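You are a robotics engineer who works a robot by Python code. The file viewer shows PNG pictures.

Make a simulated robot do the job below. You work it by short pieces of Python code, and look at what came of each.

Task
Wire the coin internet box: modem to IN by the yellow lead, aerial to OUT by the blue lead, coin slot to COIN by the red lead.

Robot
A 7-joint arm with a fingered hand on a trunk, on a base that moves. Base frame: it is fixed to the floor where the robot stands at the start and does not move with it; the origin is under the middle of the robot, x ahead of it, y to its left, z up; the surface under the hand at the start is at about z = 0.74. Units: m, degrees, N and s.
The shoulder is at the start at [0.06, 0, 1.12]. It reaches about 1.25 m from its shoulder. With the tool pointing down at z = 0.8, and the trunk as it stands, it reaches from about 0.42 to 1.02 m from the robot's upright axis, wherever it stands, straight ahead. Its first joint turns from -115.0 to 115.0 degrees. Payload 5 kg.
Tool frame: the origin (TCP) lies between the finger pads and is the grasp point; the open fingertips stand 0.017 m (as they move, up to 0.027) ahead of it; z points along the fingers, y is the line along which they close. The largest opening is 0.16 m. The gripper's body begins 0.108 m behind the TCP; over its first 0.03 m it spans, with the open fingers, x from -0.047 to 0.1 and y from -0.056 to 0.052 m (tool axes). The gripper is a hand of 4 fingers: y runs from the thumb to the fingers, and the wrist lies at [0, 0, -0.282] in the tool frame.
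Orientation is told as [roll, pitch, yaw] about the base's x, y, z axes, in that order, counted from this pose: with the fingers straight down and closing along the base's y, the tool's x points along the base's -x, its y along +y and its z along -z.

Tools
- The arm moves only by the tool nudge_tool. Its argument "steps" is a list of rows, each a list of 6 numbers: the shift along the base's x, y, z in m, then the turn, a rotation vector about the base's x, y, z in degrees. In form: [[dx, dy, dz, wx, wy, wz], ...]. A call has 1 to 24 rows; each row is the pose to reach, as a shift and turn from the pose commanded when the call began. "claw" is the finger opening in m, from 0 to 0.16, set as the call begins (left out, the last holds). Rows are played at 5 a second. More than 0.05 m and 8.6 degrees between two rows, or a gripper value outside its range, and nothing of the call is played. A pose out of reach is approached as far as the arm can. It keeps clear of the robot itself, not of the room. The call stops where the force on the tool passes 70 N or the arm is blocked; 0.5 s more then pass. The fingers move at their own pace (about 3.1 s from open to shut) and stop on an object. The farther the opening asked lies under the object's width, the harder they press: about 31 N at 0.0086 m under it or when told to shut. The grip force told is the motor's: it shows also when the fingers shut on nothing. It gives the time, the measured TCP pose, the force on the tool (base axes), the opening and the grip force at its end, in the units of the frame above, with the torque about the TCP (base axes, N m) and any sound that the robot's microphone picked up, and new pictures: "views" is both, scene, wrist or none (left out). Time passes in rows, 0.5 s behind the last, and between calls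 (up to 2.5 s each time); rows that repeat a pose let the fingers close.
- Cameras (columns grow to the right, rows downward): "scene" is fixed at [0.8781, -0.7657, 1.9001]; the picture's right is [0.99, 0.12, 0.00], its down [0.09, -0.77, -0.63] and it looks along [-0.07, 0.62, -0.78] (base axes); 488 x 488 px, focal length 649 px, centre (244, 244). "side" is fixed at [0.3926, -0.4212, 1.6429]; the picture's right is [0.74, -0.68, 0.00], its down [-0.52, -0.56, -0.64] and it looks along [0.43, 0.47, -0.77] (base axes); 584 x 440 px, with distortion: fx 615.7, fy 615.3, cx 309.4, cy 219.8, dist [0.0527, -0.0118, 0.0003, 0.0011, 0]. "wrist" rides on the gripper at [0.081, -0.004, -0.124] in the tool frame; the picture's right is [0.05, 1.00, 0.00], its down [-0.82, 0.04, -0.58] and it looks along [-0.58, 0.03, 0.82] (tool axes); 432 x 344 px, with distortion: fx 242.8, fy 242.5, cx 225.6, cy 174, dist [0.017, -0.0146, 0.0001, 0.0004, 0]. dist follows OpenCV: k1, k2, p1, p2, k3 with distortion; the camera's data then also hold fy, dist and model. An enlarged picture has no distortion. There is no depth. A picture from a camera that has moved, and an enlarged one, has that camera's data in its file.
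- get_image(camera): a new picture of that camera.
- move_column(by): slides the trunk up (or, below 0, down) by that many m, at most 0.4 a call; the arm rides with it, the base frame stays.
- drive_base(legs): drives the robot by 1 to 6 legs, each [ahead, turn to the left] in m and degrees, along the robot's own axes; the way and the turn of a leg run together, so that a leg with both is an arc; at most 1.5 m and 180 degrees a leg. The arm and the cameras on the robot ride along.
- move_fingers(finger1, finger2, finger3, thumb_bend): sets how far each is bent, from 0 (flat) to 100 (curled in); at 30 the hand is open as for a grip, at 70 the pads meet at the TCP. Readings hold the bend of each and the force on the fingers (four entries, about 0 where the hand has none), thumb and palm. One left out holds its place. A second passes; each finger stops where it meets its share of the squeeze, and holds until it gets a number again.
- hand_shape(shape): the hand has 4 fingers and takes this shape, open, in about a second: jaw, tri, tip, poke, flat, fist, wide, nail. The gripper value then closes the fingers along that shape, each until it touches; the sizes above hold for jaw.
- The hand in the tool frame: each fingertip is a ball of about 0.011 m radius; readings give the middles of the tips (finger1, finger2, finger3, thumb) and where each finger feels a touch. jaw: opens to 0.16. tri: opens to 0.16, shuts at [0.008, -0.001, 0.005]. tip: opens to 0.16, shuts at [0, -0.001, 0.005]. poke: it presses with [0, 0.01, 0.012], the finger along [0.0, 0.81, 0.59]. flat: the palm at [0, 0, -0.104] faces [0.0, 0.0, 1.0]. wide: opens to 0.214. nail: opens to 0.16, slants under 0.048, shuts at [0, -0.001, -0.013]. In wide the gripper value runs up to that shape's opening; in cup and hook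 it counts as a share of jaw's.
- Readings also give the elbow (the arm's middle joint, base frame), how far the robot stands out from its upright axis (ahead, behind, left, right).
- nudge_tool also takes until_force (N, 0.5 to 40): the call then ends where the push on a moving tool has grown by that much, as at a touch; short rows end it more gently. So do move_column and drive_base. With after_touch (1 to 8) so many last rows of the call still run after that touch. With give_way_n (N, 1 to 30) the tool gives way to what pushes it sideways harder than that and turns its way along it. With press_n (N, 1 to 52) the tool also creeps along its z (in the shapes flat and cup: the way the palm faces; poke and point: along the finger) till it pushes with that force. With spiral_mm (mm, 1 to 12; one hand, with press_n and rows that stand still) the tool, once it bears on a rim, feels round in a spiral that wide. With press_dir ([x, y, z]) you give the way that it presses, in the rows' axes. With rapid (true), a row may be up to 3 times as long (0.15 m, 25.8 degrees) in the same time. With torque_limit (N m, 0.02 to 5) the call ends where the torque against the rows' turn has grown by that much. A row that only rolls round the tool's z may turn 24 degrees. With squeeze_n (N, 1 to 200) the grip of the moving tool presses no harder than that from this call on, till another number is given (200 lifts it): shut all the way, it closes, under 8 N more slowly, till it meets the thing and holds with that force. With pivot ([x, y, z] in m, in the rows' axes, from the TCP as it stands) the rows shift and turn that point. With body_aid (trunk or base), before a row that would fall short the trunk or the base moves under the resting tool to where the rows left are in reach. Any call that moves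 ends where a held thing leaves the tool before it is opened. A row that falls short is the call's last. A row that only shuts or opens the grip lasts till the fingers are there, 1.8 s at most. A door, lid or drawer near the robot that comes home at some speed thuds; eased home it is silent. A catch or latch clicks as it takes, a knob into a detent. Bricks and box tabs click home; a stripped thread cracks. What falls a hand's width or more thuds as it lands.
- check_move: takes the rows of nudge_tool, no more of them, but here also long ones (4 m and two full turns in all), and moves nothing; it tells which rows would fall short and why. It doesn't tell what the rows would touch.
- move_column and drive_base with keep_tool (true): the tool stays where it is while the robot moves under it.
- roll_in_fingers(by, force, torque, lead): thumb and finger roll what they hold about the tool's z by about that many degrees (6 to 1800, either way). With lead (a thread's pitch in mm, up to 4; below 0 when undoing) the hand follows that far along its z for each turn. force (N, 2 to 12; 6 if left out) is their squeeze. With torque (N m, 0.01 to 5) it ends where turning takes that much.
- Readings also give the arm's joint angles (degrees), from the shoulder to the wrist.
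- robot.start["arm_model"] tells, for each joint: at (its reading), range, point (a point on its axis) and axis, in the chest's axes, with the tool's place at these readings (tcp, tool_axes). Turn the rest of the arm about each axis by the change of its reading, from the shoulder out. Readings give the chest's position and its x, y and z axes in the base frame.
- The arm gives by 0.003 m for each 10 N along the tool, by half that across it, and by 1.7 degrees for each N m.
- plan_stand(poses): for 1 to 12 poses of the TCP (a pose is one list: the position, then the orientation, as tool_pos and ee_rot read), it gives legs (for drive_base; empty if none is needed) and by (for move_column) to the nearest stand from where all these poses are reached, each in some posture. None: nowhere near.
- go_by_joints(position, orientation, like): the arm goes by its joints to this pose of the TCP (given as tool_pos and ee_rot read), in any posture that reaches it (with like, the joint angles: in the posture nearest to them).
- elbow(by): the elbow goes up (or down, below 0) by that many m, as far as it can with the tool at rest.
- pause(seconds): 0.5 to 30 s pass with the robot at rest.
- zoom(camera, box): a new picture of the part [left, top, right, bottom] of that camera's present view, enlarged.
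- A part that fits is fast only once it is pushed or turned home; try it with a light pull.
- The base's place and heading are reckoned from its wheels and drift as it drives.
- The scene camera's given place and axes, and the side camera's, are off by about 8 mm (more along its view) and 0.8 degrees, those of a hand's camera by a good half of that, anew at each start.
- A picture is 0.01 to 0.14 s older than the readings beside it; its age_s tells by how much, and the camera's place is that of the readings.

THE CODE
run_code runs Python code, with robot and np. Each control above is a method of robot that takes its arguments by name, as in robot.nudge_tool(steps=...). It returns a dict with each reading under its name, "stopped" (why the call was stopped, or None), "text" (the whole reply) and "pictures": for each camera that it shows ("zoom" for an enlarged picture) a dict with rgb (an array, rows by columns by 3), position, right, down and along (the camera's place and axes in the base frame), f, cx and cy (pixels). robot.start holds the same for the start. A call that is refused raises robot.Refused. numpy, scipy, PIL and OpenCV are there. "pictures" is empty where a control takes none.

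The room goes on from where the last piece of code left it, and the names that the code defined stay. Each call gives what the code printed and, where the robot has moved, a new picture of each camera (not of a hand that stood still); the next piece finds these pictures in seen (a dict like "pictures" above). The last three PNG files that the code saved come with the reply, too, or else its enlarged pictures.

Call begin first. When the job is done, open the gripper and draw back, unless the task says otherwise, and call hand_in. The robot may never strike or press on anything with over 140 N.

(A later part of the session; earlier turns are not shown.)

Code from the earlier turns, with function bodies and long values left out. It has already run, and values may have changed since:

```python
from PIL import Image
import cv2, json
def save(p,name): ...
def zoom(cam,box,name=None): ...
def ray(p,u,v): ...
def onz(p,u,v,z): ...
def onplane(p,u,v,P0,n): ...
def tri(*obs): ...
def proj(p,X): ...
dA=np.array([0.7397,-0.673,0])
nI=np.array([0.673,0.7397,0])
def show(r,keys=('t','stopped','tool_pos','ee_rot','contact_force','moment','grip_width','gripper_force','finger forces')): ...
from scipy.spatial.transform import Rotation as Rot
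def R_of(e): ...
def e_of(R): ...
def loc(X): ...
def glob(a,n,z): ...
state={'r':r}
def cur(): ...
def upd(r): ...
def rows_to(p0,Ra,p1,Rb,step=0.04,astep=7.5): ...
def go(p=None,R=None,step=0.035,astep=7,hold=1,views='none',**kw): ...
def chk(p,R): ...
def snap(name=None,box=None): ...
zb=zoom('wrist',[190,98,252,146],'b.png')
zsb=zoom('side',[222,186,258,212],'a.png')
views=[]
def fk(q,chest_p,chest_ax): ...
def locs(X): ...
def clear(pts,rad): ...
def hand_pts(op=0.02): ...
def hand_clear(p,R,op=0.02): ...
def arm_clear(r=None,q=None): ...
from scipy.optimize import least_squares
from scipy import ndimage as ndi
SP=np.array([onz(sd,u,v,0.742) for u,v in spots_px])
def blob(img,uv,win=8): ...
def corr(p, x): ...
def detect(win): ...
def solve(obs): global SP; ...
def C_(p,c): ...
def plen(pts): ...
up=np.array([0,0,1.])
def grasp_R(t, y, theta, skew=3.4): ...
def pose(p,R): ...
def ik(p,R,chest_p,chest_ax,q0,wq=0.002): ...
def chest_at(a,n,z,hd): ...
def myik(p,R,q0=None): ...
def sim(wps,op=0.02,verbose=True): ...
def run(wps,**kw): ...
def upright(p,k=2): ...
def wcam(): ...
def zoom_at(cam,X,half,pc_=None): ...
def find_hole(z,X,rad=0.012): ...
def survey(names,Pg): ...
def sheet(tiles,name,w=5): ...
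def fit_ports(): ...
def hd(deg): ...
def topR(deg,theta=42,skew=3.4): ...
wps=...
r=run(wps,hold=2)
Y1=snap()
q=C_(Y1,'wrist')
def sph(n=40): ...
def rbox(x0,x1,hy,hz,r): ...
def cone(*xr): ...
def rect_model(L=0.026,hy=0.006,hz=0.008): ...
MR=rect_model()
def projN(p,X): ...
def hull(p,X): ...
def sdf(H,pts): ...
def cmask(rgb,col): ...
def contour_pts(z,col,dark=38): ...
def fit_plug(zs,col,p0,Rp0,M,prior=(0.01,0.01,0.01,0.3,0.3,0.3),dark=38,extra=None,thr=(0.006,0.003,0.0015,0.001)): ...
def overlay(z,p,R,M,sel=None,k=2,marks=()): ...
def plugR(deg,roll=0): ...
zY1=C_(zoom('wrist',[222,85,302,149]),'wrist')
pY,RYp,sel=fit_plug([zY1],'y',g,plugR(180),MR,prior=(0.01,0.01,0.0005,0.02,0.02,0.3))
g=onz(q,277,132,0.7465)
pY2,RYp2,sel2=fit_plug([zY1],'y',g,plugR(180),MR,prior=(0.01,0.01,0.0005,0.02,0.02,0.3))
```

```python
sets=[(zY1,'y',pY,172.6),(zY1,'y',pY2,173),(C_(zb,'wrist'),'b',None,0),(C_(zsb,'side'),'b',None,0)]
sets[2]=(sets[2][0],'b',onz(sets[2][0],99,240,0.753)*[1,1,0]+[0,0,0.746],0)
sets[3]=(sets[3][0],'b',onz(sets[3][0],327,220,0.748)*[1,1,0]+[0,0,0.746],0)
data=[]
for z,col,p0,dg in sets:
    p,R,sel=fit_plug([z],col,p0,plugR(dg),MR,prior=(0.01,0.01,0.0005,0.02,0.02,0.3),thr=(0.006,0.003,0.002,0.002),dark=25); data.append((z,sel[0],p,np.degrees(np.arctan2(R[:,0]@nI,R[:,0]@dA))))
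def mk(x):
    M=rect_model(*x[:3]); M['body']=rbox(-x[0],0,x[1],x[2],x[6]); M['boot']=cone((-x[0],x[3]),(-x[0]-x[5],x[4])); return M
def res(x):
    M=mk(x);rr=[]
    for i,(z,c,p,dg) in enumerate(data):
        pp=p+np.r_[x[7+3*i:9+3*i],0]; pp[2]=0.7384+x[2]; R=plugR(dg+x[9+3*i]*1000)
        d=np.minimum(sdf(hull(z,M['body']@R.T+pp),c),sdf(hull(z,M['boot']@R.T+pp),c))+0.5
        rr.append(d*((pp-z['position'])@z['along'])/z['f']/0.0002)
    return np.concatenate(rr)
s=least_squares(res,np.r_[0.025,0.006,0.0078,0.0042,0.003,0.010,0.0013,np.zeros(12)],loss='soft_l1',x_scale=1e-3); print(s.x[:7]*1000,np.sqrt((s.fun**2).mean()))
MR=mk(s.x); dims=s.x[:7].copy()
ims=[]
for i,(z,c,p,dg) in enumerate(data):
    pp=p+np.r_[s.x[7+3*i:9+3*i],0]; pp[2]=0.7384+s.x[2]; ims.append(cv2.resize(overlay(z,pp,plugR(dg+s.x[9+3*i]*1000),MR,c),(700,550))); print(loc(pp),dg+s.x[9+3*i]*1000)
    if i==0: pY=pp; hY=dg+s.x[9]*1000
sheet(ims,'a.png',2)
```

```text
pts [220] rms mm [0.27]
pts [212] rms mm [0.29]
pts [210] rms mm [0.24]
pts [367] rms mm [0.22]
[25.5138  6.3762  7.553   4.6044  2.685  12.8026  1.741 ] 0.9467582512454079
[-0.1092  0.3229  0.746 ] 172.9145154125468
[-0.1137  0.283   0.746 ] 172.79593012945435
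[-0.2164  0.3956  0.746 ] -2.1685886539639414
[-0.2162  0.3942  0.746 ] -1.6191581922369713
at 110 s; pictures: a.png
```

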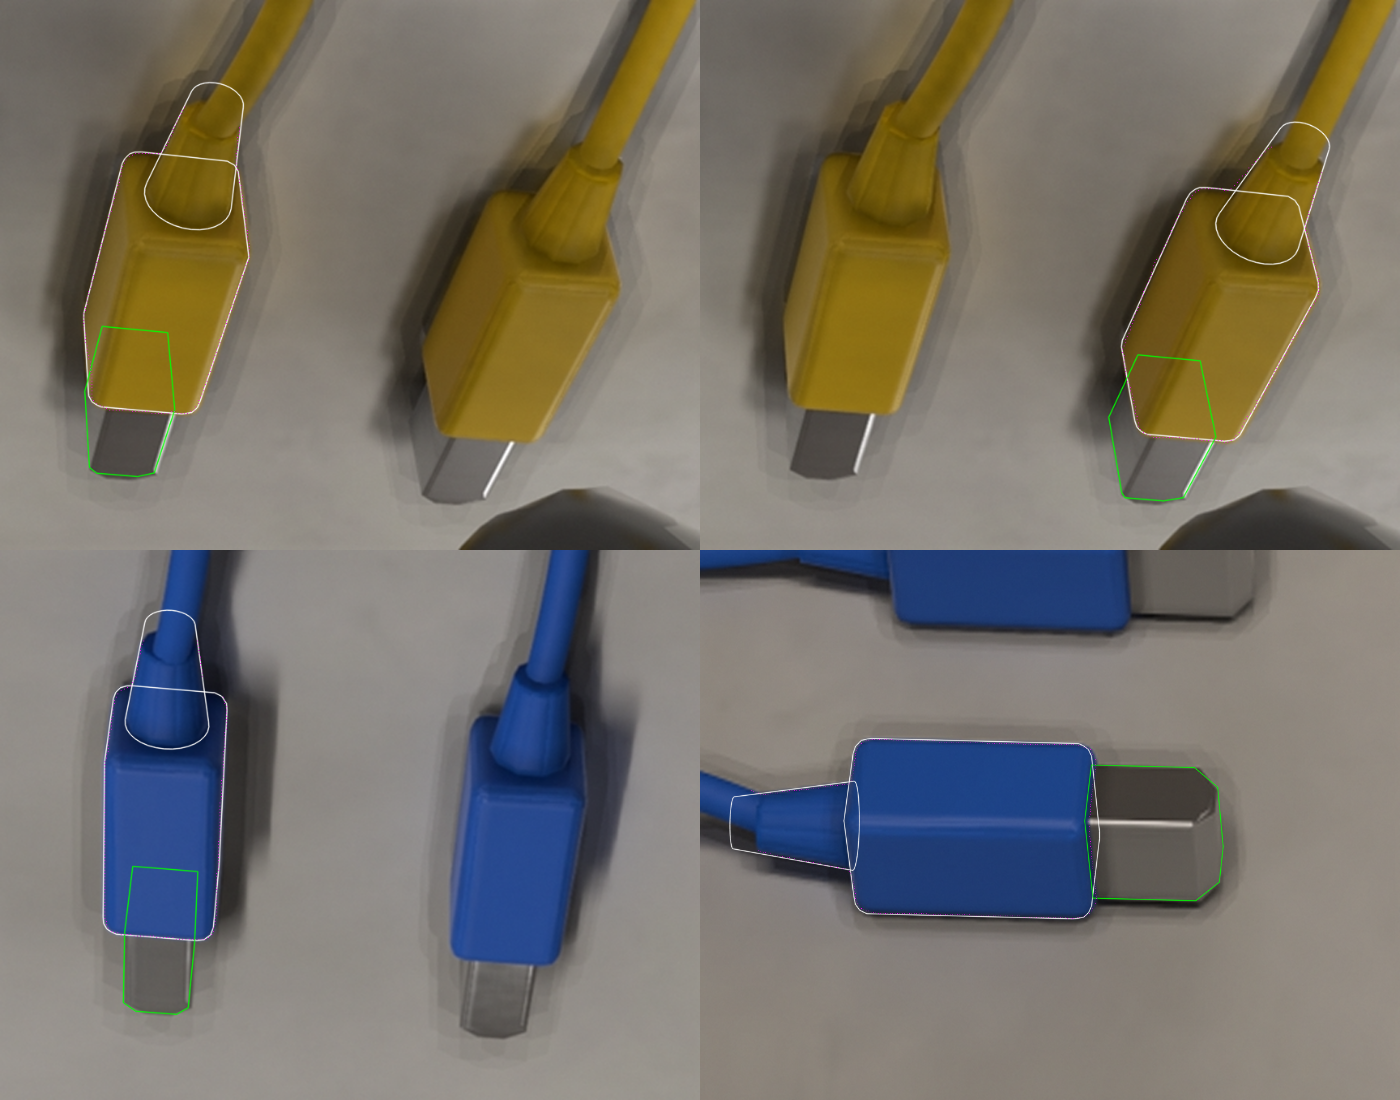

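```python
dims[3:6]=[0.0045,0.003,0.010]; MR=mk(dims)
PC=np.array([0,-0.0015,0.005]); ZT=0.7384
def settle(p,R,n=3,tol=0.0005,**kw):
    for i in range(n):
        r=go(p,R,hold=3,**kw)
        e=np.linalg.norm(np.array(r['tool_pos'])-p); a=Rot.from_matrix(R_of(r['ee_rot'])@R.T).magnitude()*57.3
        if r['stopped'] or (e<tol and a<0.3): break
    print('settled',np.round(loc(r['tool_pos'])-loc(p),4),round(a,2),r['contact_force'],r['stopped'])
    return r
Rg=topR(hY,42,4.0); pin=pY-hd(hY)*0.017; pin[2]=ZT+0.011
pg=pin-Rg@PC
print(hand_clear(pg,Rg)); sim([(pg+up*0.025,Rg),(pg,Rg)])
r=go(hold=8,claw=0.02); print(r['grip_width'],r['fingertips'])
r=settle(pg+up*0.025,Rg); print(r['joint angles'],arm_clear())
z=zoom_at('wrist',pY-hd(hY)*0.013+up*0.012,60)
p_,R_,sel=fit_plug([z],'y',pY,plugR(hY),MR,prior=(0.01,0.01,0.0003,0.01,0.01,0.3)); print(loc(p_)-loc(pY),np.degrees(np.arctan2(R_[:,0]@nI,R_[:,0]@dA)))
tp,tR_=cur(); tips=[tp+tR_@np.array(f) for f in r['fingertips']]
Image.fromarray(overlay(z,p_,R_,MR,sel[0],marks=[tips[1],tips[3]])).save('a.png'); print([loc(t) for t in tips])
```

```text
{'box': 0.035, 'table': 0.0, 'wall': 0.238, 'shelf': 0.348, 'fan': 0.18}
to [-0.089  0.319  0.778] err 0.0 hand table 0.025 arm box 0.068 qmin [ -28.   56.  -18.   75. -140.  -80.  -54.] qmax [ -25.   61.  -18.   76. -129.  -74.  -48.]
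to [-0.089  0.319  0.753] err 0.0 hand table 0.0 arm box 0.054 qmin [ -25.   63.  -18.   75. -128.  -79.  -55.] qmax [ -25.   63.  -18.   75. -128.  -79.  -55.]
0.022 [[0.0303, 0.1256, -0.0147], [0.0002, 0.0198, 0.0065], [-0.0301, 0.1251, -0.0149], [-0.0004, -0.0238, 0.0036]]
settled [ 0.0011 -0.0006 -0.0008] 0.29 [0.6, 0.2, 0.2] None
[-20.4, 60.1, -9.8, 76.1, -135.3, -76.5, -51.3] {'box': 0.065, 'table': 0.183, 'wall': 0.241, 'shelf': 0.152, 'fan': 0.165}
pts [163] rms mm [0.26]
[ 0.0009 -0.0018  0.0015] 173.38929792940266
[array([-0.0651,  0.1907,  0.7741]), array([-0.0938,  0.2985,  0.7732]), array([-0.1095,  0.1964,  0.8146]), array([-0.089 ,  0.3424,  0.7739])]
at 116 s; pictures: scene, wrist, side, a.png
```

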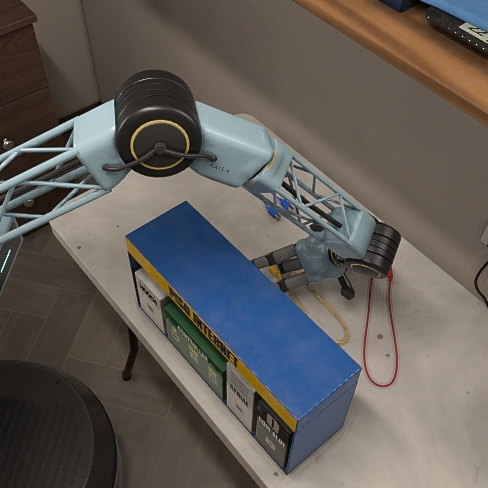

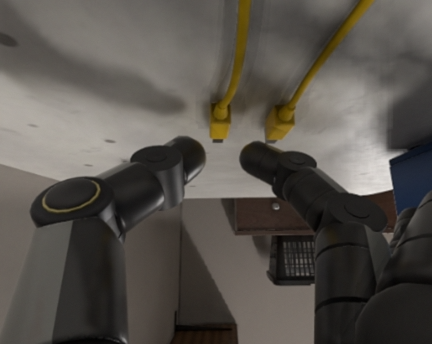

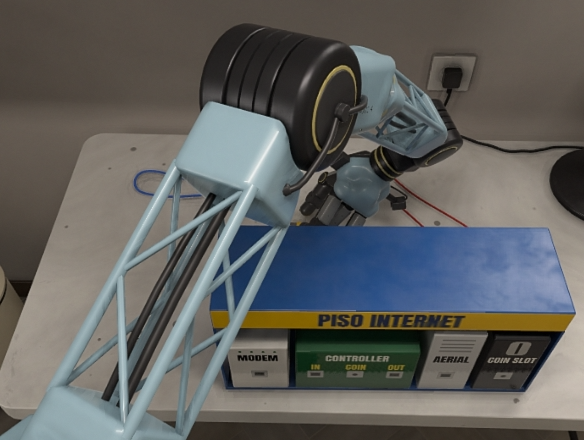

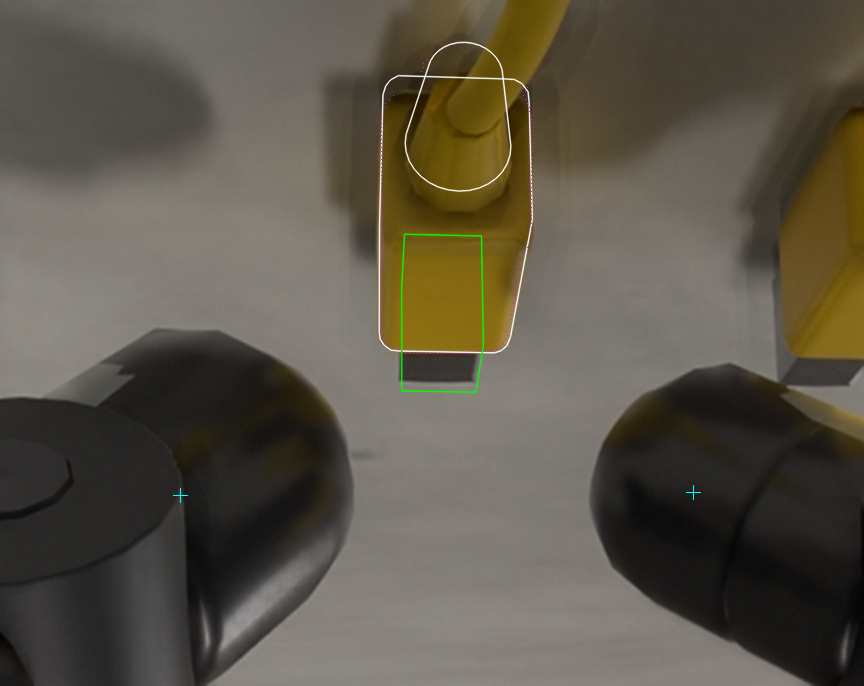

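```python
def rel(dp,rv=(0,0,0),n=None,hold=2,step=0.004,**kw):
    dp=np.array(dp,float);rv=np.array(rv,float)
    n=n or max(1,int(np.ceil(max(np.linalg.norm(dp)/step,np.linalg.norm(rv)/3))))
    n=min(n,24-hold)
    rows=[[float(x) for x in np.r_[dp,rv]*(i+1)/n] for i in range(n)]; rows+=[rows[-1]]*hold
    r=upd(robot.nudge_tool(steps=rows,**kw))
    print('rel ->',loc(r['tool_pos']),'F(a,n,z)',np.round([np.dot(r.get('mean force',r['contact_force']),v) for v in(dA,nI,up)],2),'M',r['moment'],'w',r['grip_width'],r['gripper_force'],'ff',r['finger forces'],r['stopped'],r.get('sound',''))
    return r
r=rel(nI*0.0015-dA*0.0005-up*0.016)
z=C_(zoom('wrist',[160,100,290,203]),'wrist'); save(z,'a.png')
r=rel(-up*0.011,step=0.001,until_force=2.0)
print(r['text'])
z=C_(zoom('wrist',[160,100,290,203]),'wrist'); save(z,'b.png')
```

```text
rel -> [-0.0892  0.32    0.7608] F(a,n,z) [-0.12 -0.04  0.24] M [-0.01, 0.01, 0.0] w 0.022 0.1 ff [0.0, 0.2, 0.0, 0.0, 0.0, 0.1] None 
rel -> [-0.0874  0.3196  0.7615] F(a,n,z) [0.67 0.61 2.7 ] M [0.03, -0.03, -0.01] w 0.0179 0.0 ff [0.1, 0.0, 0.0, 0.0, 2.0, 0.1] stopped in row 4: the force on the tool changed by as much as was asked; the commanded pose now lies on the row's line, as far along as the tool got 
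t: 118.9
tool_pos: [0.892, 0.1007, 0.7615]
ee_rot: [3.6, -41.9, 131.1]
contact_force: [0.9, 0.0, 2.7]
moment: [0.03, -0.03, -0.01]
grip_width: 0.0179
gripper_force: 0.0
shape: tip
bend: [2.0, 65.0, 2.0, 65.0]
finger forces: [0.1, 0.0, 0.0, 0.0, 2.0, 0.1]
fingertips: [[0.0303, 0.1256, -0.0147], [0.0004, 0.0202, 0.0071], [-0.0301, 0.1251, -0.0149], [0.0004, -0.0217, 0.004]]
touch: [-, -, -, [0.0082, -0.0244, 0.019]]
joint angles: [-20.4, 61.6, -9.6, 75.4, -135.0, -75.8, -51.8]
elbow: [0.6812, -0.0874, 1.2704]
joints allow a turn about the tool's z of: [90.0, -130.0]
trunk travel left (down, up): [-0.427, 0.563]
robot x, y, heading: [0.1927, -0.2533, 1.1]
stands out: [0.904, 0.31, 0.378, 0.35]
chest position: [0.1924, -0.2504, 1.0713]
chest axes: [[0.9998, 0.0213, -0.0001], [-0.0213, 0.9998, -0.0002], [0.0001, 0.0002, 1.0]]
stopped in row 4: the force on the tool changed by as much as was asked; the commanded pose now lies on the row's line, as far along as the tool got
at 119 s; pictures: scene, wrist, side, a.png, b.png
```

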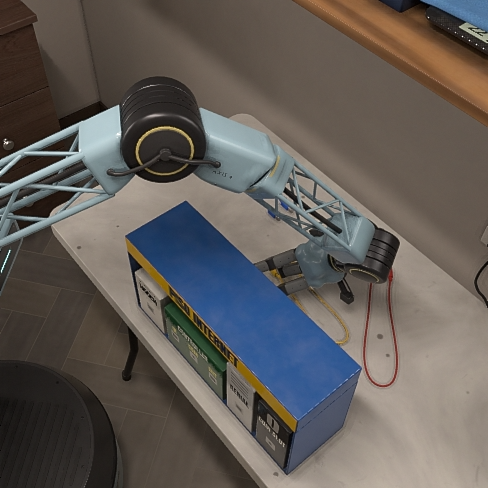

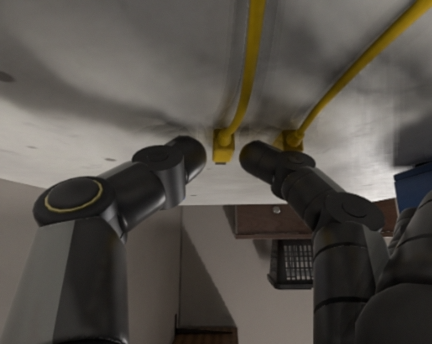

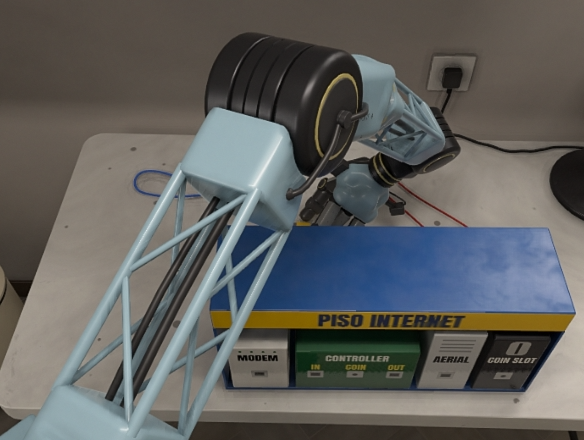

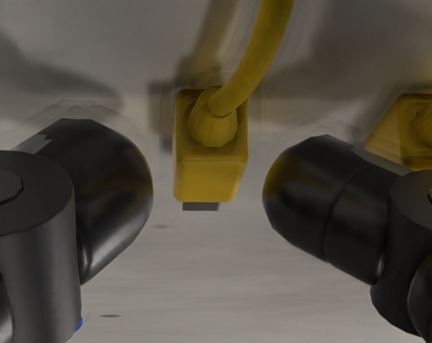

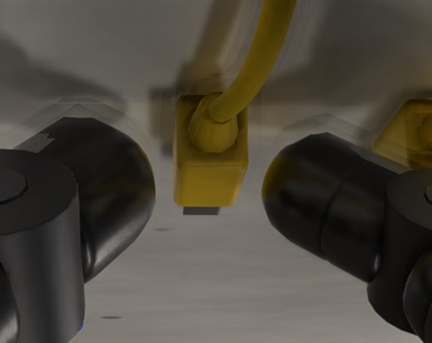

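```python
r=rel(up*0.06+nI*0.02,step=0.01)
zt_=C_(zoom('wrist',[110,90,330,265]),'wrist')
r=upd(robot.hand_shape(shape='nail')); print(r['bend'],r['fingertips'])
ims=[np.asarray(zt_['rgb'])]
for c in (0.048,0.03,0.014):
    r=go(hold=12,claw=c); print(c,r['grip_width'],r['bend'],r['fingertips'])
    ims.append(np.asarray(zoom('wrist',[110,90,330,265])['rgb']))
sheet(ims,'a.png',2)
tp,tR_=cur(); z=zoom_at('scene',tp,45); save(z,'b.png')
```

```text
rel -> [-0.0891  0.3398  0.8202] F(a,n,z) [0.35 0.03 0.05] M [-0.01, 0.0, -0.01] w 0.0192 0.1 ff [0.0, 0.1, 0.0, 0.0, 0.0, 0.1] None 
[2.0, 31.0, 2.0, 31.0] [[0.0303, 0.1256, -0.0147], [-0.0003, 0.0894, 0.0066], [-0.0301, 0.1251, -0.0149], [-0.0004, -0.0898, 0.0053]]
0.048 0.0485 [2.0, 62.0, 1.0, 44.0] [[0.0303, 0.1256, -0.0147], [-0.0002, 0.0341, -0.0122], [-0.0303, 0.1236, -0.014], [0.0009, -0.0365, -0.0145]]
0.03 0.0297 [2.0, 68.0, 1.0, 53.0] [[0.0303, 0.1227, -0.0131], [-0.0002, 0.025, -0.0126], [-0.0294, 0.1242, -0.0152], [-0.0002, -0.0272, -0.0139]]
0.014 0.0125 [1.0, 72.0, 1.0, 58.0] [[0.0297, 0.1253, -0.0151], [-0.0009, 0.0165, -0.0125], [-0.0294, 0.1242, -0.0152], [0.0001, -0.0195, -0.0145]]
at 134 s; pictures: scene, wrist, side, a.png, b.png
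```

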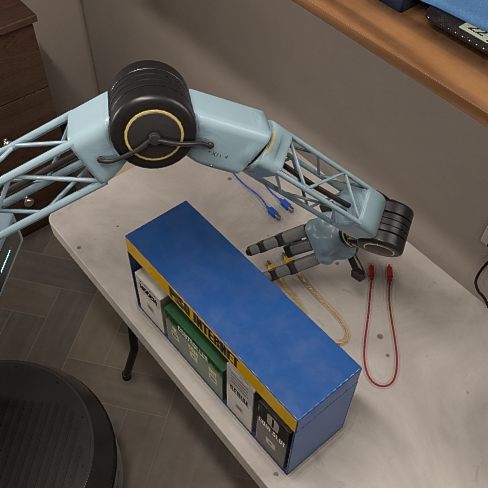

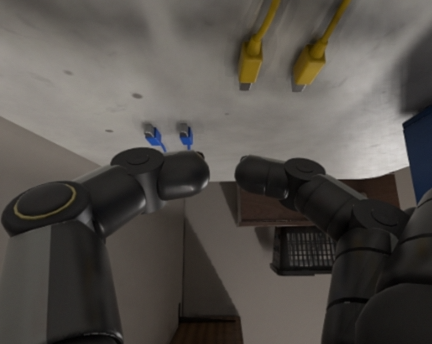

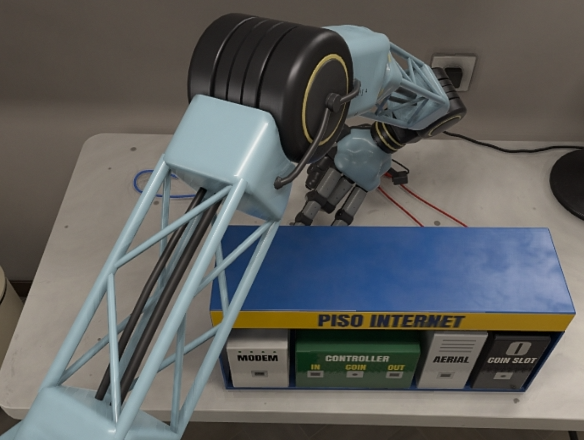

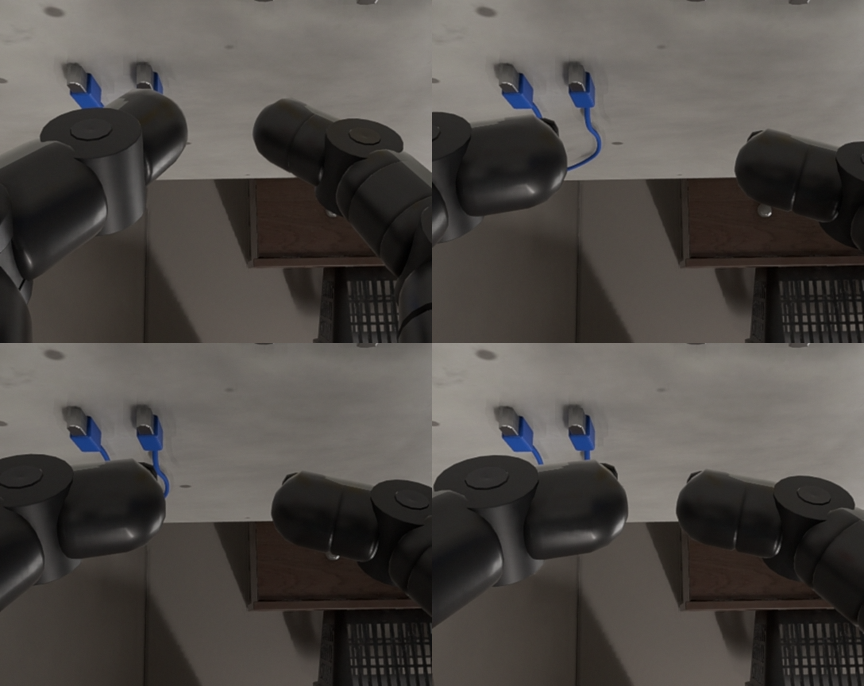

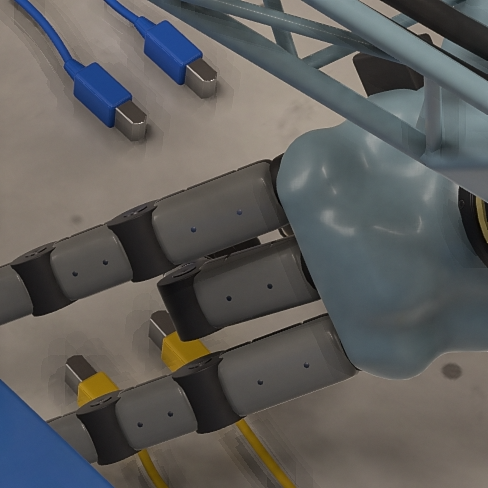

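```python
r=upd(robot.hand_shape(shape='tip')); r=go(hold=16,claw=0.02); print(r['grip_width'],r['fingertips'])
Rg=topR(hY,42,2.0)
pg=glob(-0.0892,0.3205,0.7608)
r=settle(pg+up*0.015,Rg)
r=rel(-up*0.010)
r=rel(-up*0.010,step=0.0007,until_force=2.5); print(r.get('touch'))
z=C_(zoom('wrist',[160,100,290,203]),'wrist'); save(z,'a.png')
```

```text
0.0207 [[0.0297, 0.1253, -0.0151], [0.0002, 0.0194, 0.0059], [-0.0296, 0.1229, -0.0123], [-0.0004, -0.0222, 0.0034]]
settled [-0.0001  0.0004  0.0003] 0.27 [0.0, 0.0, 0.2] None
rel -> [-0.0903  0.3202  0.7643] F(a,n,z) [-0.24 -0.11 -0.08] M [-0.01, -0.03, 0.02] w 0.0207 0.1 ff [0.1, 0.0, 0.0, 0.0, 0.0, 0.1] None 
rel -> [-0.0904  0.3216  0.7591] F(a,n,z) [-1.64 -0.28  0.8 ] M [0.02, 0.0, 0.01] w 0.0211 0.1 ff [0.0, 0.2, 0.0, 0.0, 1.0, 0.0] stopped in row 11: the force on the tool changed by as much as was asked; the commanded pose now lies on the row's line, as far along as the tool got 
[None, None, None, [0.0075, -0.0251, 0.019]]
at 148 s; pictures: scene, wrist, side, a.png
```

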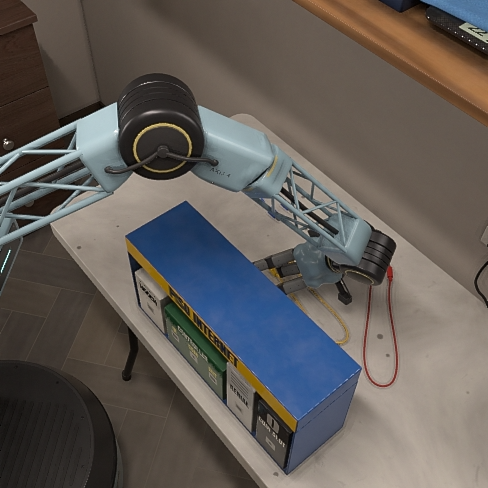

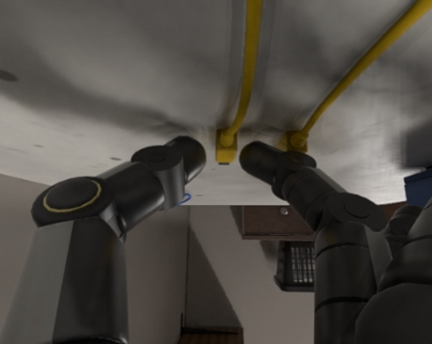

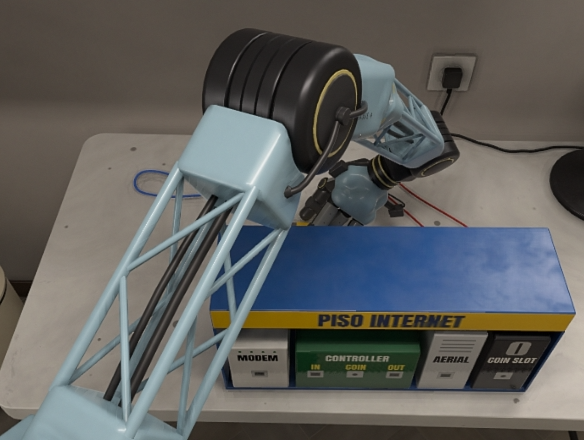

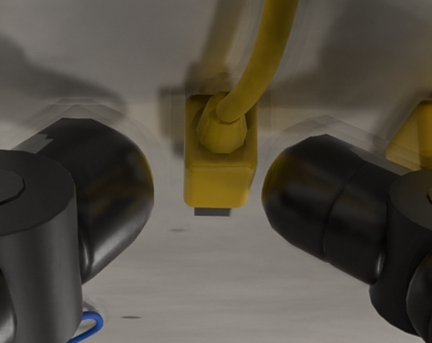

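```python
r=rel(-nI*0.002)
r=rel([0,0,0],n=1,hold=10,claw=0.0,squeeze_n=6); print(r.get('touch'),r['fingertips'])
z=C_(zoom('wrist',[160,100,290,203]),'wrist'); save(z,'a.png')
r=rel(up*0.012,step=0.003); print(r.get('touch'),r['fingertips'])
z=C_(zoom('wrist',[160,100,290,203]),'wrist'); save(z,'b.png')
```

```text
rel -> [-0.0892  0.3207  0.7613] F(a,n,z) [ 0.16 -0.09  0.35] M [0.01, -0.02, 0.0] w 0.0211 0.1 ff [0.0, 0.1, 0.0, 0.0, 0.1, 0.0] None 
rel -> [-0.0894  0.3178  0.7623] F(a,n,z) [ 0.3  -0.94  1.82] M [-0.4, 0.3, 0.07] w 0.0102 5.9 ff [4.2, 4.6, 0.0, 0.0, 4.5, 0.1] None 
[[0.0363, 0.1097, 0.0026], [0.0003, 0.0072, 0.0077], None, [0.0007, -0.0063, 0.0066]] [[0.0298, 0.1101, -0.0046], [0.0004, 0.0155, 0.0062], [-0.0296, 0.0967, 0.004], [0.0, -0.0176, 0.0042]]
rel -> [-0.0882  0.3183  0.772 ] F(a,n,z) [ 0.14 -0.29 -0.01] M [0.01, 0.02, 0.0] w 0.0102 5.7 ff [0.1, 4.7, 0.0, 0.1, 4.5, 0.0] None 
[None, [0.002, 0.0076, 0.0067], None, [0.0015, -0.0056, 0.0061]] [[0.0297, 0.0991, 0.0037], [0.0004, 0.0155, 0.0062], [-0.0297, 0.0948, 0.0051], [0.0, -0.0176, 0.0042]]
at 153 s; pictures: scene, wrist, side, a.png, b.png
```

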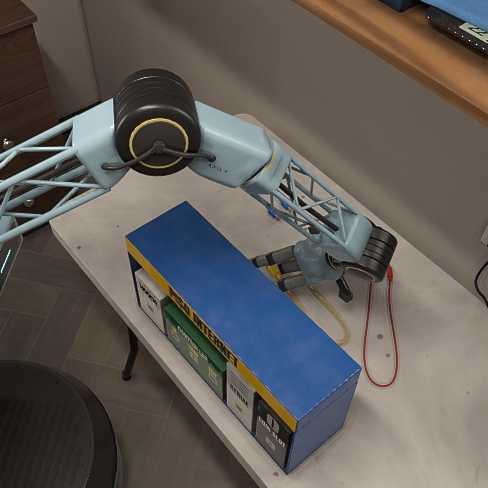

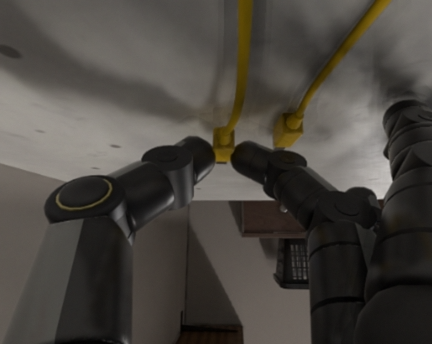

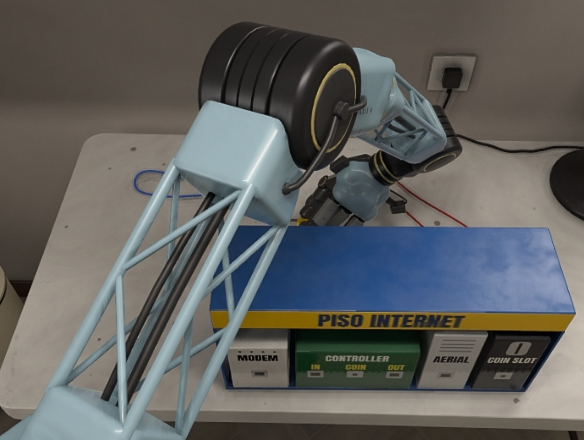

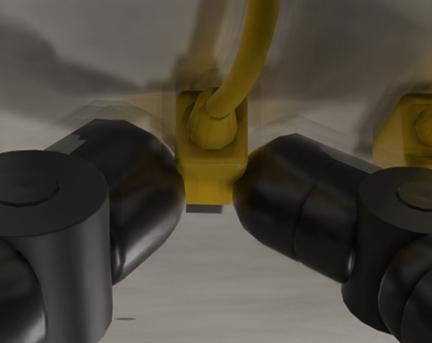

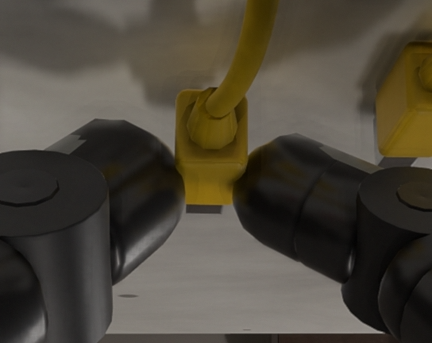

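```python
BOXW=[185,115,265,179]
ims=[np.asarray(zoom('wrist',BOXW)['rgb'])]
r=upd(robot.pause(seconds=10)); print(r['grip_width'],r['gripper_force'],r.get('touch'),r['fingertips'],r['bend'])
ims.append(np.asarray(zoom('wrist',BOXW)['rgb']))
r=upd(robot.move_fingers(finger1=0,finger3=0)); print(r['shape'],r['grip_width'],r['gripper_force'],r['finger forces'],r.get('touch'),r['fingertips'],r['bend'])
ims.append(np.asarray(zoom('wrist',BOXW)['rgb']))
r=upd(robot.pause(seconds=10)); print(r['grip_width'],r['gripper_force'],r['finger forces'],r.get('touch'),r['fingertips'],r['bend'])
ims.append(np.asarray(zoom('wrist',BOXW)['rgb']))
sheet(ims,'a.png',2)
```

```text
0.009 6.4 [None, [0.0014, 0.006, 0.0064], None, [0.0006, -0.0056, 0.0059]] [[0.0297, 0.0991, 0.0037], [0.0001, 0.0161, 0.0057], [-0.0297, 0.0948, 0.0051], [0.0004, -0.0165, 0.0037]] [23.0, 67.0, 26.0, 68.0]
fingers 0.1076 5.2 [0.0, 5.0, 0.1, 0.0, 5.0, 0.0] [None, [0.0016, 0.0061, 0.007], None, [0.0008, -0.0058, 0.0056]] [[0.0299, 0.1025, 0.0022], [-0.0004, 0.0148, 0.0064], [-0.0301, 0.1073, -0.0028], [0.0004, -0.0165, 0.0037]] [19.0, 68.0, 16.0, 68.0]
0.108 5.1 [0.0, 5.0, 0.1, 0.0, 4.9, 0.0] [None, [0.0011, 0.0077, 0.007], None, [0.0012, -0.0065, 0.0063]] [[0.0299, 0.1025, 0.0022], [-0.0004, 0.0148, 0.0064], [-0.0306, 0.1077, -0.0013], [0.0004, -0.0165, 0.0037]] [19.0, 68.0, 16.0, 68.0]
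at 174 s; pictures: scene, wrist, side, a.png
```

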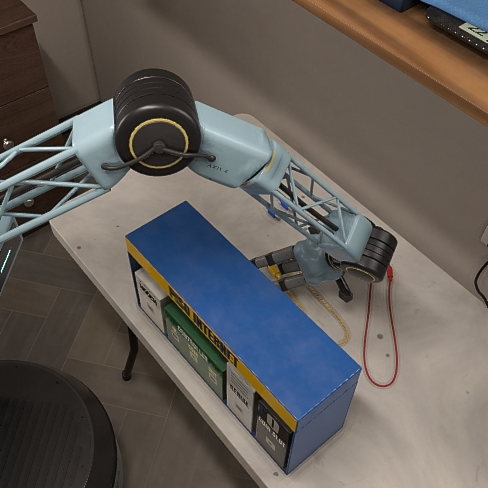

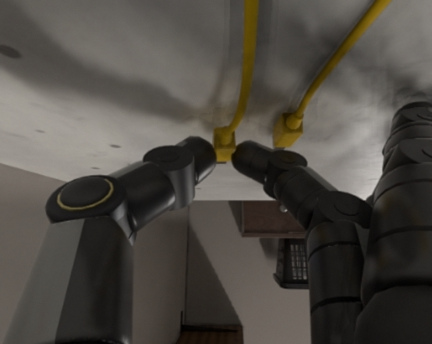

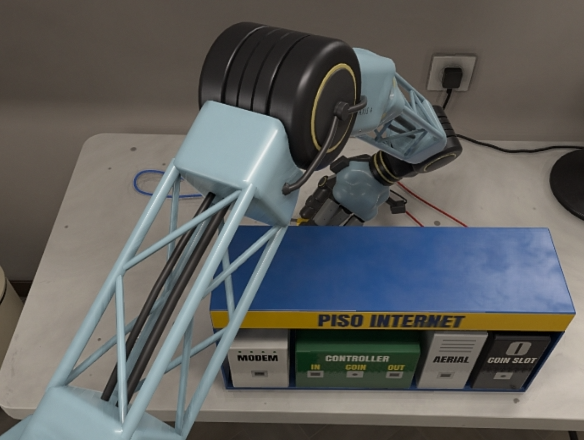

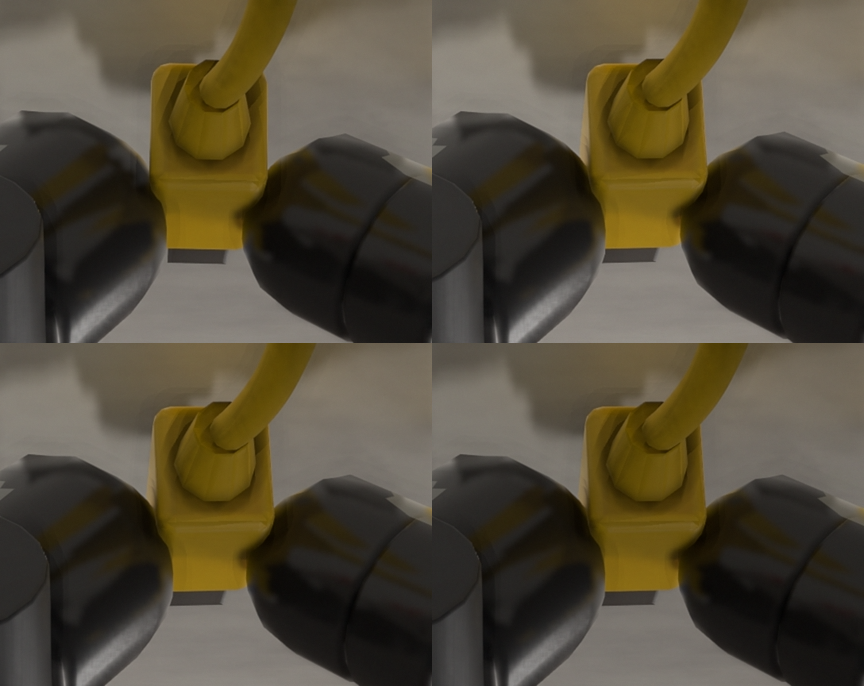

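```python
for i in range(3):
    r=upd(robot.move_fingers(finger1=0,finger3=0)); print(r['gripper_force'],r['finger forces'],r['fingertips'],r['bend'])
print(r['text'])
```

```text
4.8 [0.0, 5.0, 0.0, 0.0, 5.0, 0.0] [[0.0302, 0.1062, 0.0005], [-0.0004, 0.0148, 0.0064], [-0.0295, 0.1151, -0.0081], [0.0004, -0.0165, 0.0037]] [16.0, 68.0, 9.0, 68.0]
5.1 [0.0, 5.0, 0.1, 0.1, 5.0, 0.1] [[0.0301, 0.1103, -0.0025], [-0.0004, 0.0148, 0.0064], [-0.0302, 0.1216, -0.0126], [0.0004, -0.0165, 0.0037]] [13.0, 68.0, 3.0, 68.0]
4.7 [0.0, 5.1, 0.0, 0.1, 5.0, 0.0] [[0.0305, 0.109, -0.0014], [-0.0004, 0.0148, 0.0064], [-0.0306, 0.1258, -0.0146], [0.0004, -0.0165, 0.0037]] [14.0, 68.0, 0.0, 68.0]
t: 177.0
tool_pos: [0.8906, 0.1003, 0.772]
ee_rot: [2.3, -41.9, 130.3]
contact_force: [0.0, -0.2, 0.3]
mean force: [-0.07, -0.15, -0.49]
moment: [0.0, 0.03, 0.01]
grip_width: 0.113
gripper_force: 4.7
shape: fingers
bend: [14.0, 68.0, 0.0, 68.0]
finger forces: [0.0, 5.1, 0.0, 0.1, 5.0, 0.0]
fingertips: [[0.0305, 0.109, -0.0014], [-0.0004, 0.0148, 0.0064], [-0.0306, 0.1258, -0.0146], [0.0004, -0.0165, 0.0037]]
touch: [-, [0.0011, 0.0064, 0.0072], -, [0.0011, -0.0056, 0.0063]]
joint angles: [-20.4, 59.8, -10.1, 77.7, -133.3, -74.6, -52.4]
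elbow: [0.6782, -0.0887, 1.2852]
trunk travel left (down, up): [-0.427, 0.563]
robot x, y, heading: [0.1927, -0.2533, 1.1]
stands out: [0.897, 0.31, 0.374, 0.35]
chest position: [0.1924, -0.2504, 1.0713]
chest axes: [[0.9998, 0.0214, -0.0001], [-0.0214, 0.9998, -0.0002], [0.0001, 0.0002, 1.0]]
at 177 s; pictures: scene, wrist, side
```

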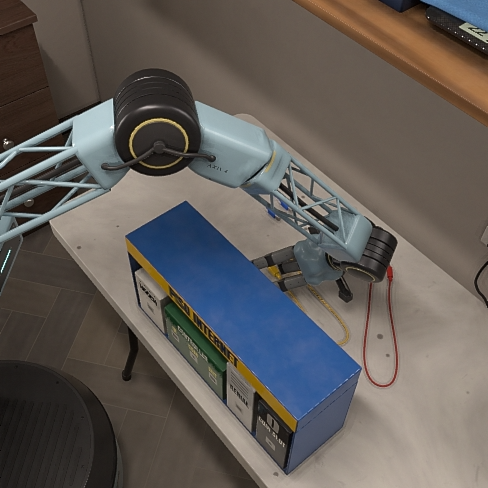

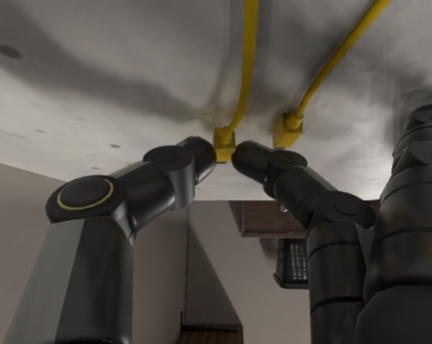

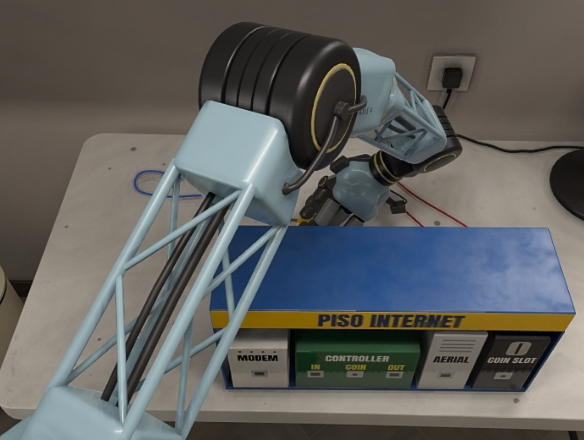

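```python
def contour_pts(z,col,dark=None):
    m=cmask(z['rgb'],col); m=ndi.binary_opening(ndi.binary_fill_holes(m),iterations=1)
    cs,_=cv2.findContours(m.astype(np.uint8),cv2.RETR_EXTERNAL,cv2.CHAIN_APPROX_NONE)
    pts=np.vstack([c[:,0] for c in cs]).astype(float); H,W=m.shape
    k=(pts[:,0]>2)&(pts[:,0]<W-3)&(pts[:,1]>2)&(pts[:,1]<H-3)
    for X,rad in z.get('balls',[]):
        c=projN(z,X[None])[0]; k&=np.linalg.norm(pts-c,axis=1)>rad*z['f']/((X-z['position'])@z['along'])
    return pts[k][::2]
def balls():
    tp,tR=cur(); f=np.array(state['r']['fingertips'])
    return [(tp+tR@(f[1]+[0,0.002,0]),0.0125),(tp+tR@(f[3]+[0,0.001,0]),0.0145)]
def wz(box=BOXW):
    z=C_(zoom('wrist',box),'wrist'); z['balls']=balls(); return z
def tool_from_cam(z):
    # tool pose implied by the (corrected) camera pose
    C=np.c_[z['right'],z['down'],z['along']]; R=C@CT.T; return z['position']-R@cT,R
Rs=[];ps=[]
for v in views:
    q=C_(v,'wrist'); R=R_of(v['rot']); Rs.append(R.T@np.c_[q['right'],q['down'],q['along']]); ps.append(R.T@(q['position']-v['tcp']))
CT=Rot.from_matrix(Rs).mean().as_matrix(); cT=np.mean(ps,0); print(cT,np.std(ps,0))
def inhand(col,M,h0,zs=None,prior=(0.002,0.004,0.004,0.1,0.1,0.1),thr=(0.004,0.002,0.001,0.0007),name='a.png',extra=None):
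    z=wz() if zs is None else zs[0]; tp,tR=tool_from_cam(z)
    p,R,sel=fit_plug([z]+([] if zs is None else zs[1:]),col,tp+tR@h0[0],tR@h0[1],M,prior=prior,thr=thr,extra=extra)
    h=(tR.T@(p-tp),tR.T@R); pc_=h[1].T@(np.array([0.001,0.0008,0.0064])-h[0])
    print('pinch in plug frame mm',np.round(pc_*1000,1),'theta',round(np.degrees(np.arctan2(h[1][2,0],-h[1][0,0])),1),'axis.y',round(np.degrees(np.arcsin(h[1][1,0])),1),'face normal(y)',np.round(h[1][1],3))
    if name: Image.fromarray(overlay(z,p,R,M,sel[0])).save(name)
    return h,p,R
Rg_=R_of([2.3,-41.9,130.3]); pgr=glob(-0.0894,0.3178,0.7613)
h0=(Rg_.T@(pY-nI*0.003-pgr),Rg_.T@plugR(hY))
H,p,R=inhand('y',MR,h0); print(loc(p),R[2])
```

```text
[ 0.0782 -0.0006 -0.1231] [0.001  0.0012 0.0008]
pts [100] rms mm [0.14]
pinch in plug frame mm [-15.8  -1.4   7.6] theta 41.6 axis.y -0.6 face normal(y) [-0.01   0.996  0.085]
[-0.107   0.3205  0.7591] [ 0.0052 -0.0574  0.9983]
at 177 s; pictures: a.png
```

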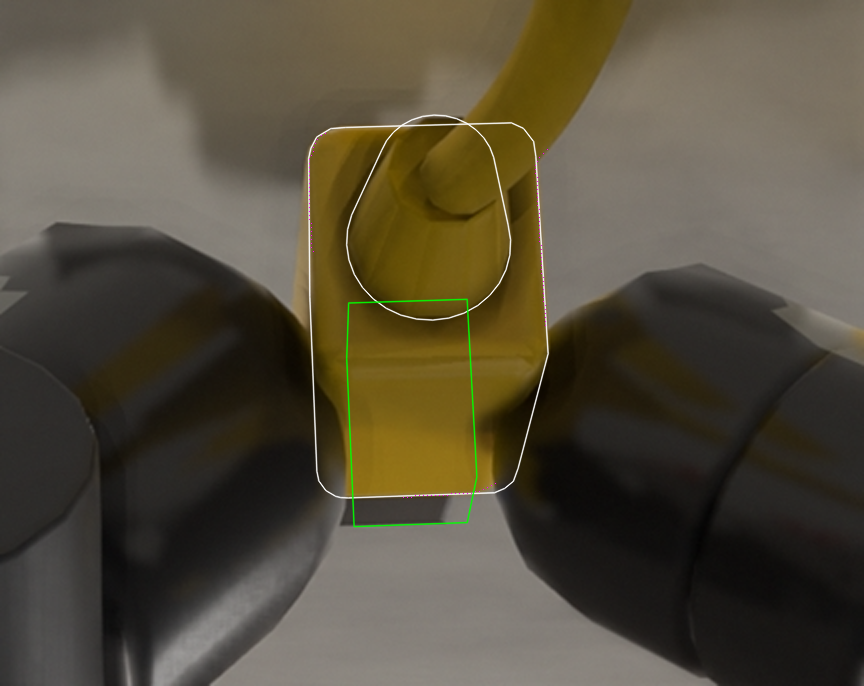

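```python
r=rel(up*0.025,step=0.005)
Rg=topR(180,42,4.0)
pt=glob(-0.16,0.437,0.81); sim([(pt,Rg)])
r=go(pt,Rg,step=0.012,astep=2,hold=3); print(r['stopped'],r['gripper_force'],r['finger forces'],r['bend'],arm_clear())
z=zoom_at('wrist',glob(-0.225,0.42,0.746),55); z['balls']=balls()
pB1,RB1,sel=fit_plug([z],'b',glob(-0.2135,0.436,0.7465),plugR(2),MR,prior=(0.01,0.01,0.0005,0.02,0.02,0.2)); print(loc(pB1),np.degrees(np.arctan2(RB1[:,0]@nI,RB1[:,0]@dA)))
Image.fromarray(overlay(z,pB1,RB1,MR,sel[0])).save('a.png')
```

```text
rel -> [-0.0899  0.32    0.7969] F(a,n,z) [-0.01  0.1   0.07] M [0.03, 0.02, 0.02] w 0.113 5.2 ff [0.0, 4.9, 0.0, 0.1, 5.0, 0.1] None 
to [-0.16   0.437  0.81 ] err 0.0 hand table 0.045 arm box 0.094 qmin [ -28.   60.  -10.   52. -135.  -87.  -49.] qmax [ -23.   69.  -10.   73. -134.  -78.  -40.]
None 5.0 [0.0, 5.0, 0.0, 0.0, 4.9, 0.1] [14.0, 68.0, 0.0, 68.0] {'box': 0.117, 'table': 0.214, 'wall': 0.102, 'shelf': 0.147, 'fan': 0.235}
pts [90] rms mm [0.42]
[-0.2152  0.4304  0.7465] 1.0075612144974286
at 182 s; pictures: scene, wrist, side, a.png
```

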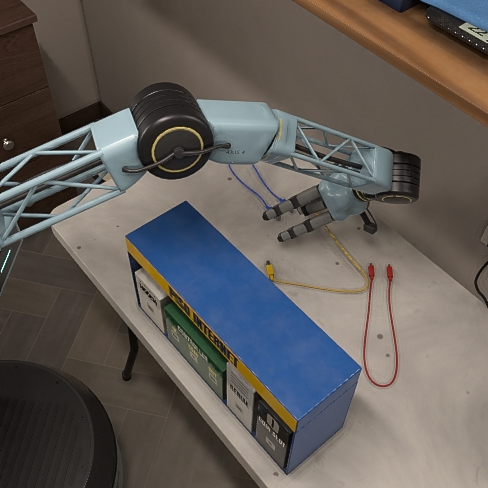

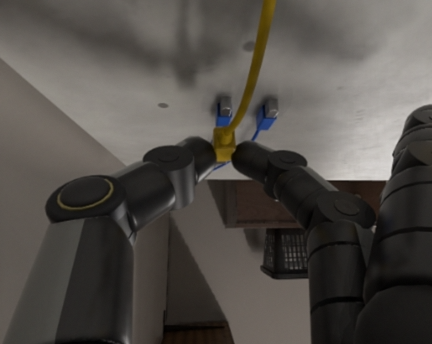

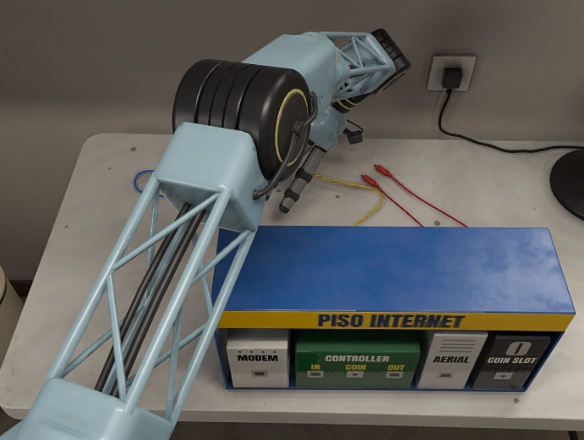

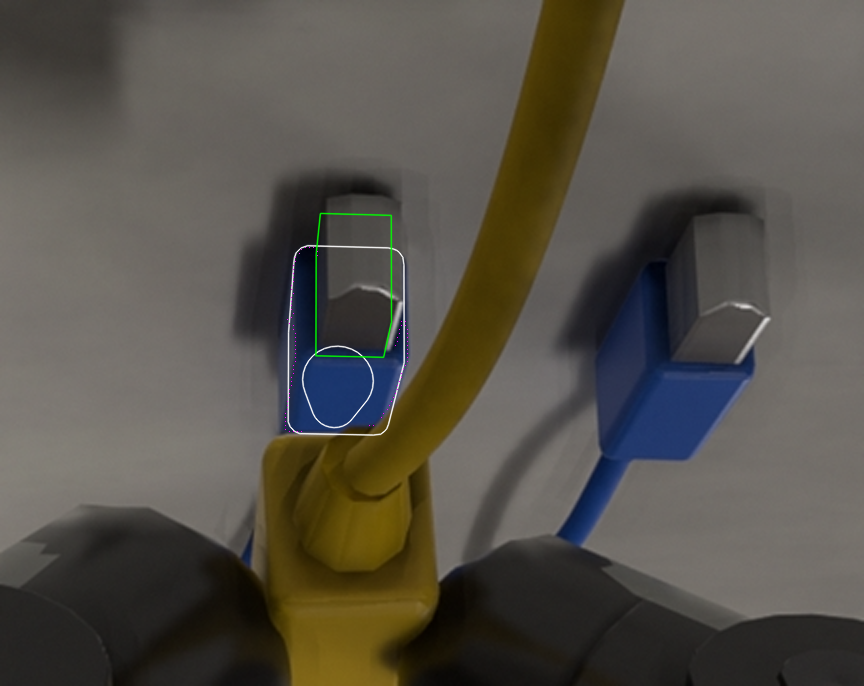

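```python
A=onz(z,349/2,360/2,0.7535); B=onz(z,365/2,288/2,0.7512); print(loc(A),loc(B),np.degrees(np.arctan2((B-A)@nI,(B-A)@dA)))
A2=onz(z,700/2,366/2,0.7535); B2=onz(z,647/2,457/2,0.7535); print(loc(A2),loc(B2))
anv=A-hd(-4)*0.0125; anv[2]=ZT+0.0155
Rg=topR(176,42,4.5)
PCT=np.array([0.001,0.0008,0.0064])
pt=anv+up*(0.0155+0.005)-Rg@PCT; print(loc(pt))
r=go(pt+up*0.008,Rg,step=0.008,astep=2,hold=3); r=settle(pt,Rg,step=0.003)
z=wz([165,90,285,185]); save(z,'a.png')
```

```text
[-0.2149  0.4305  0.7535] [-0.2023  0.4297  0.7512] -3.5853921518135086
[-0.2141  0.3903  0.7535] [-0.2404  0.3904  0.7535]
[-0.2238  0.4324  0.7798]
settled [ 0.0013 -0.0002 -0.0006] 0.64 [-0.1, -0.5, -1.3] None
at 187 s; pictures: scene, wrist, side, a.png
```

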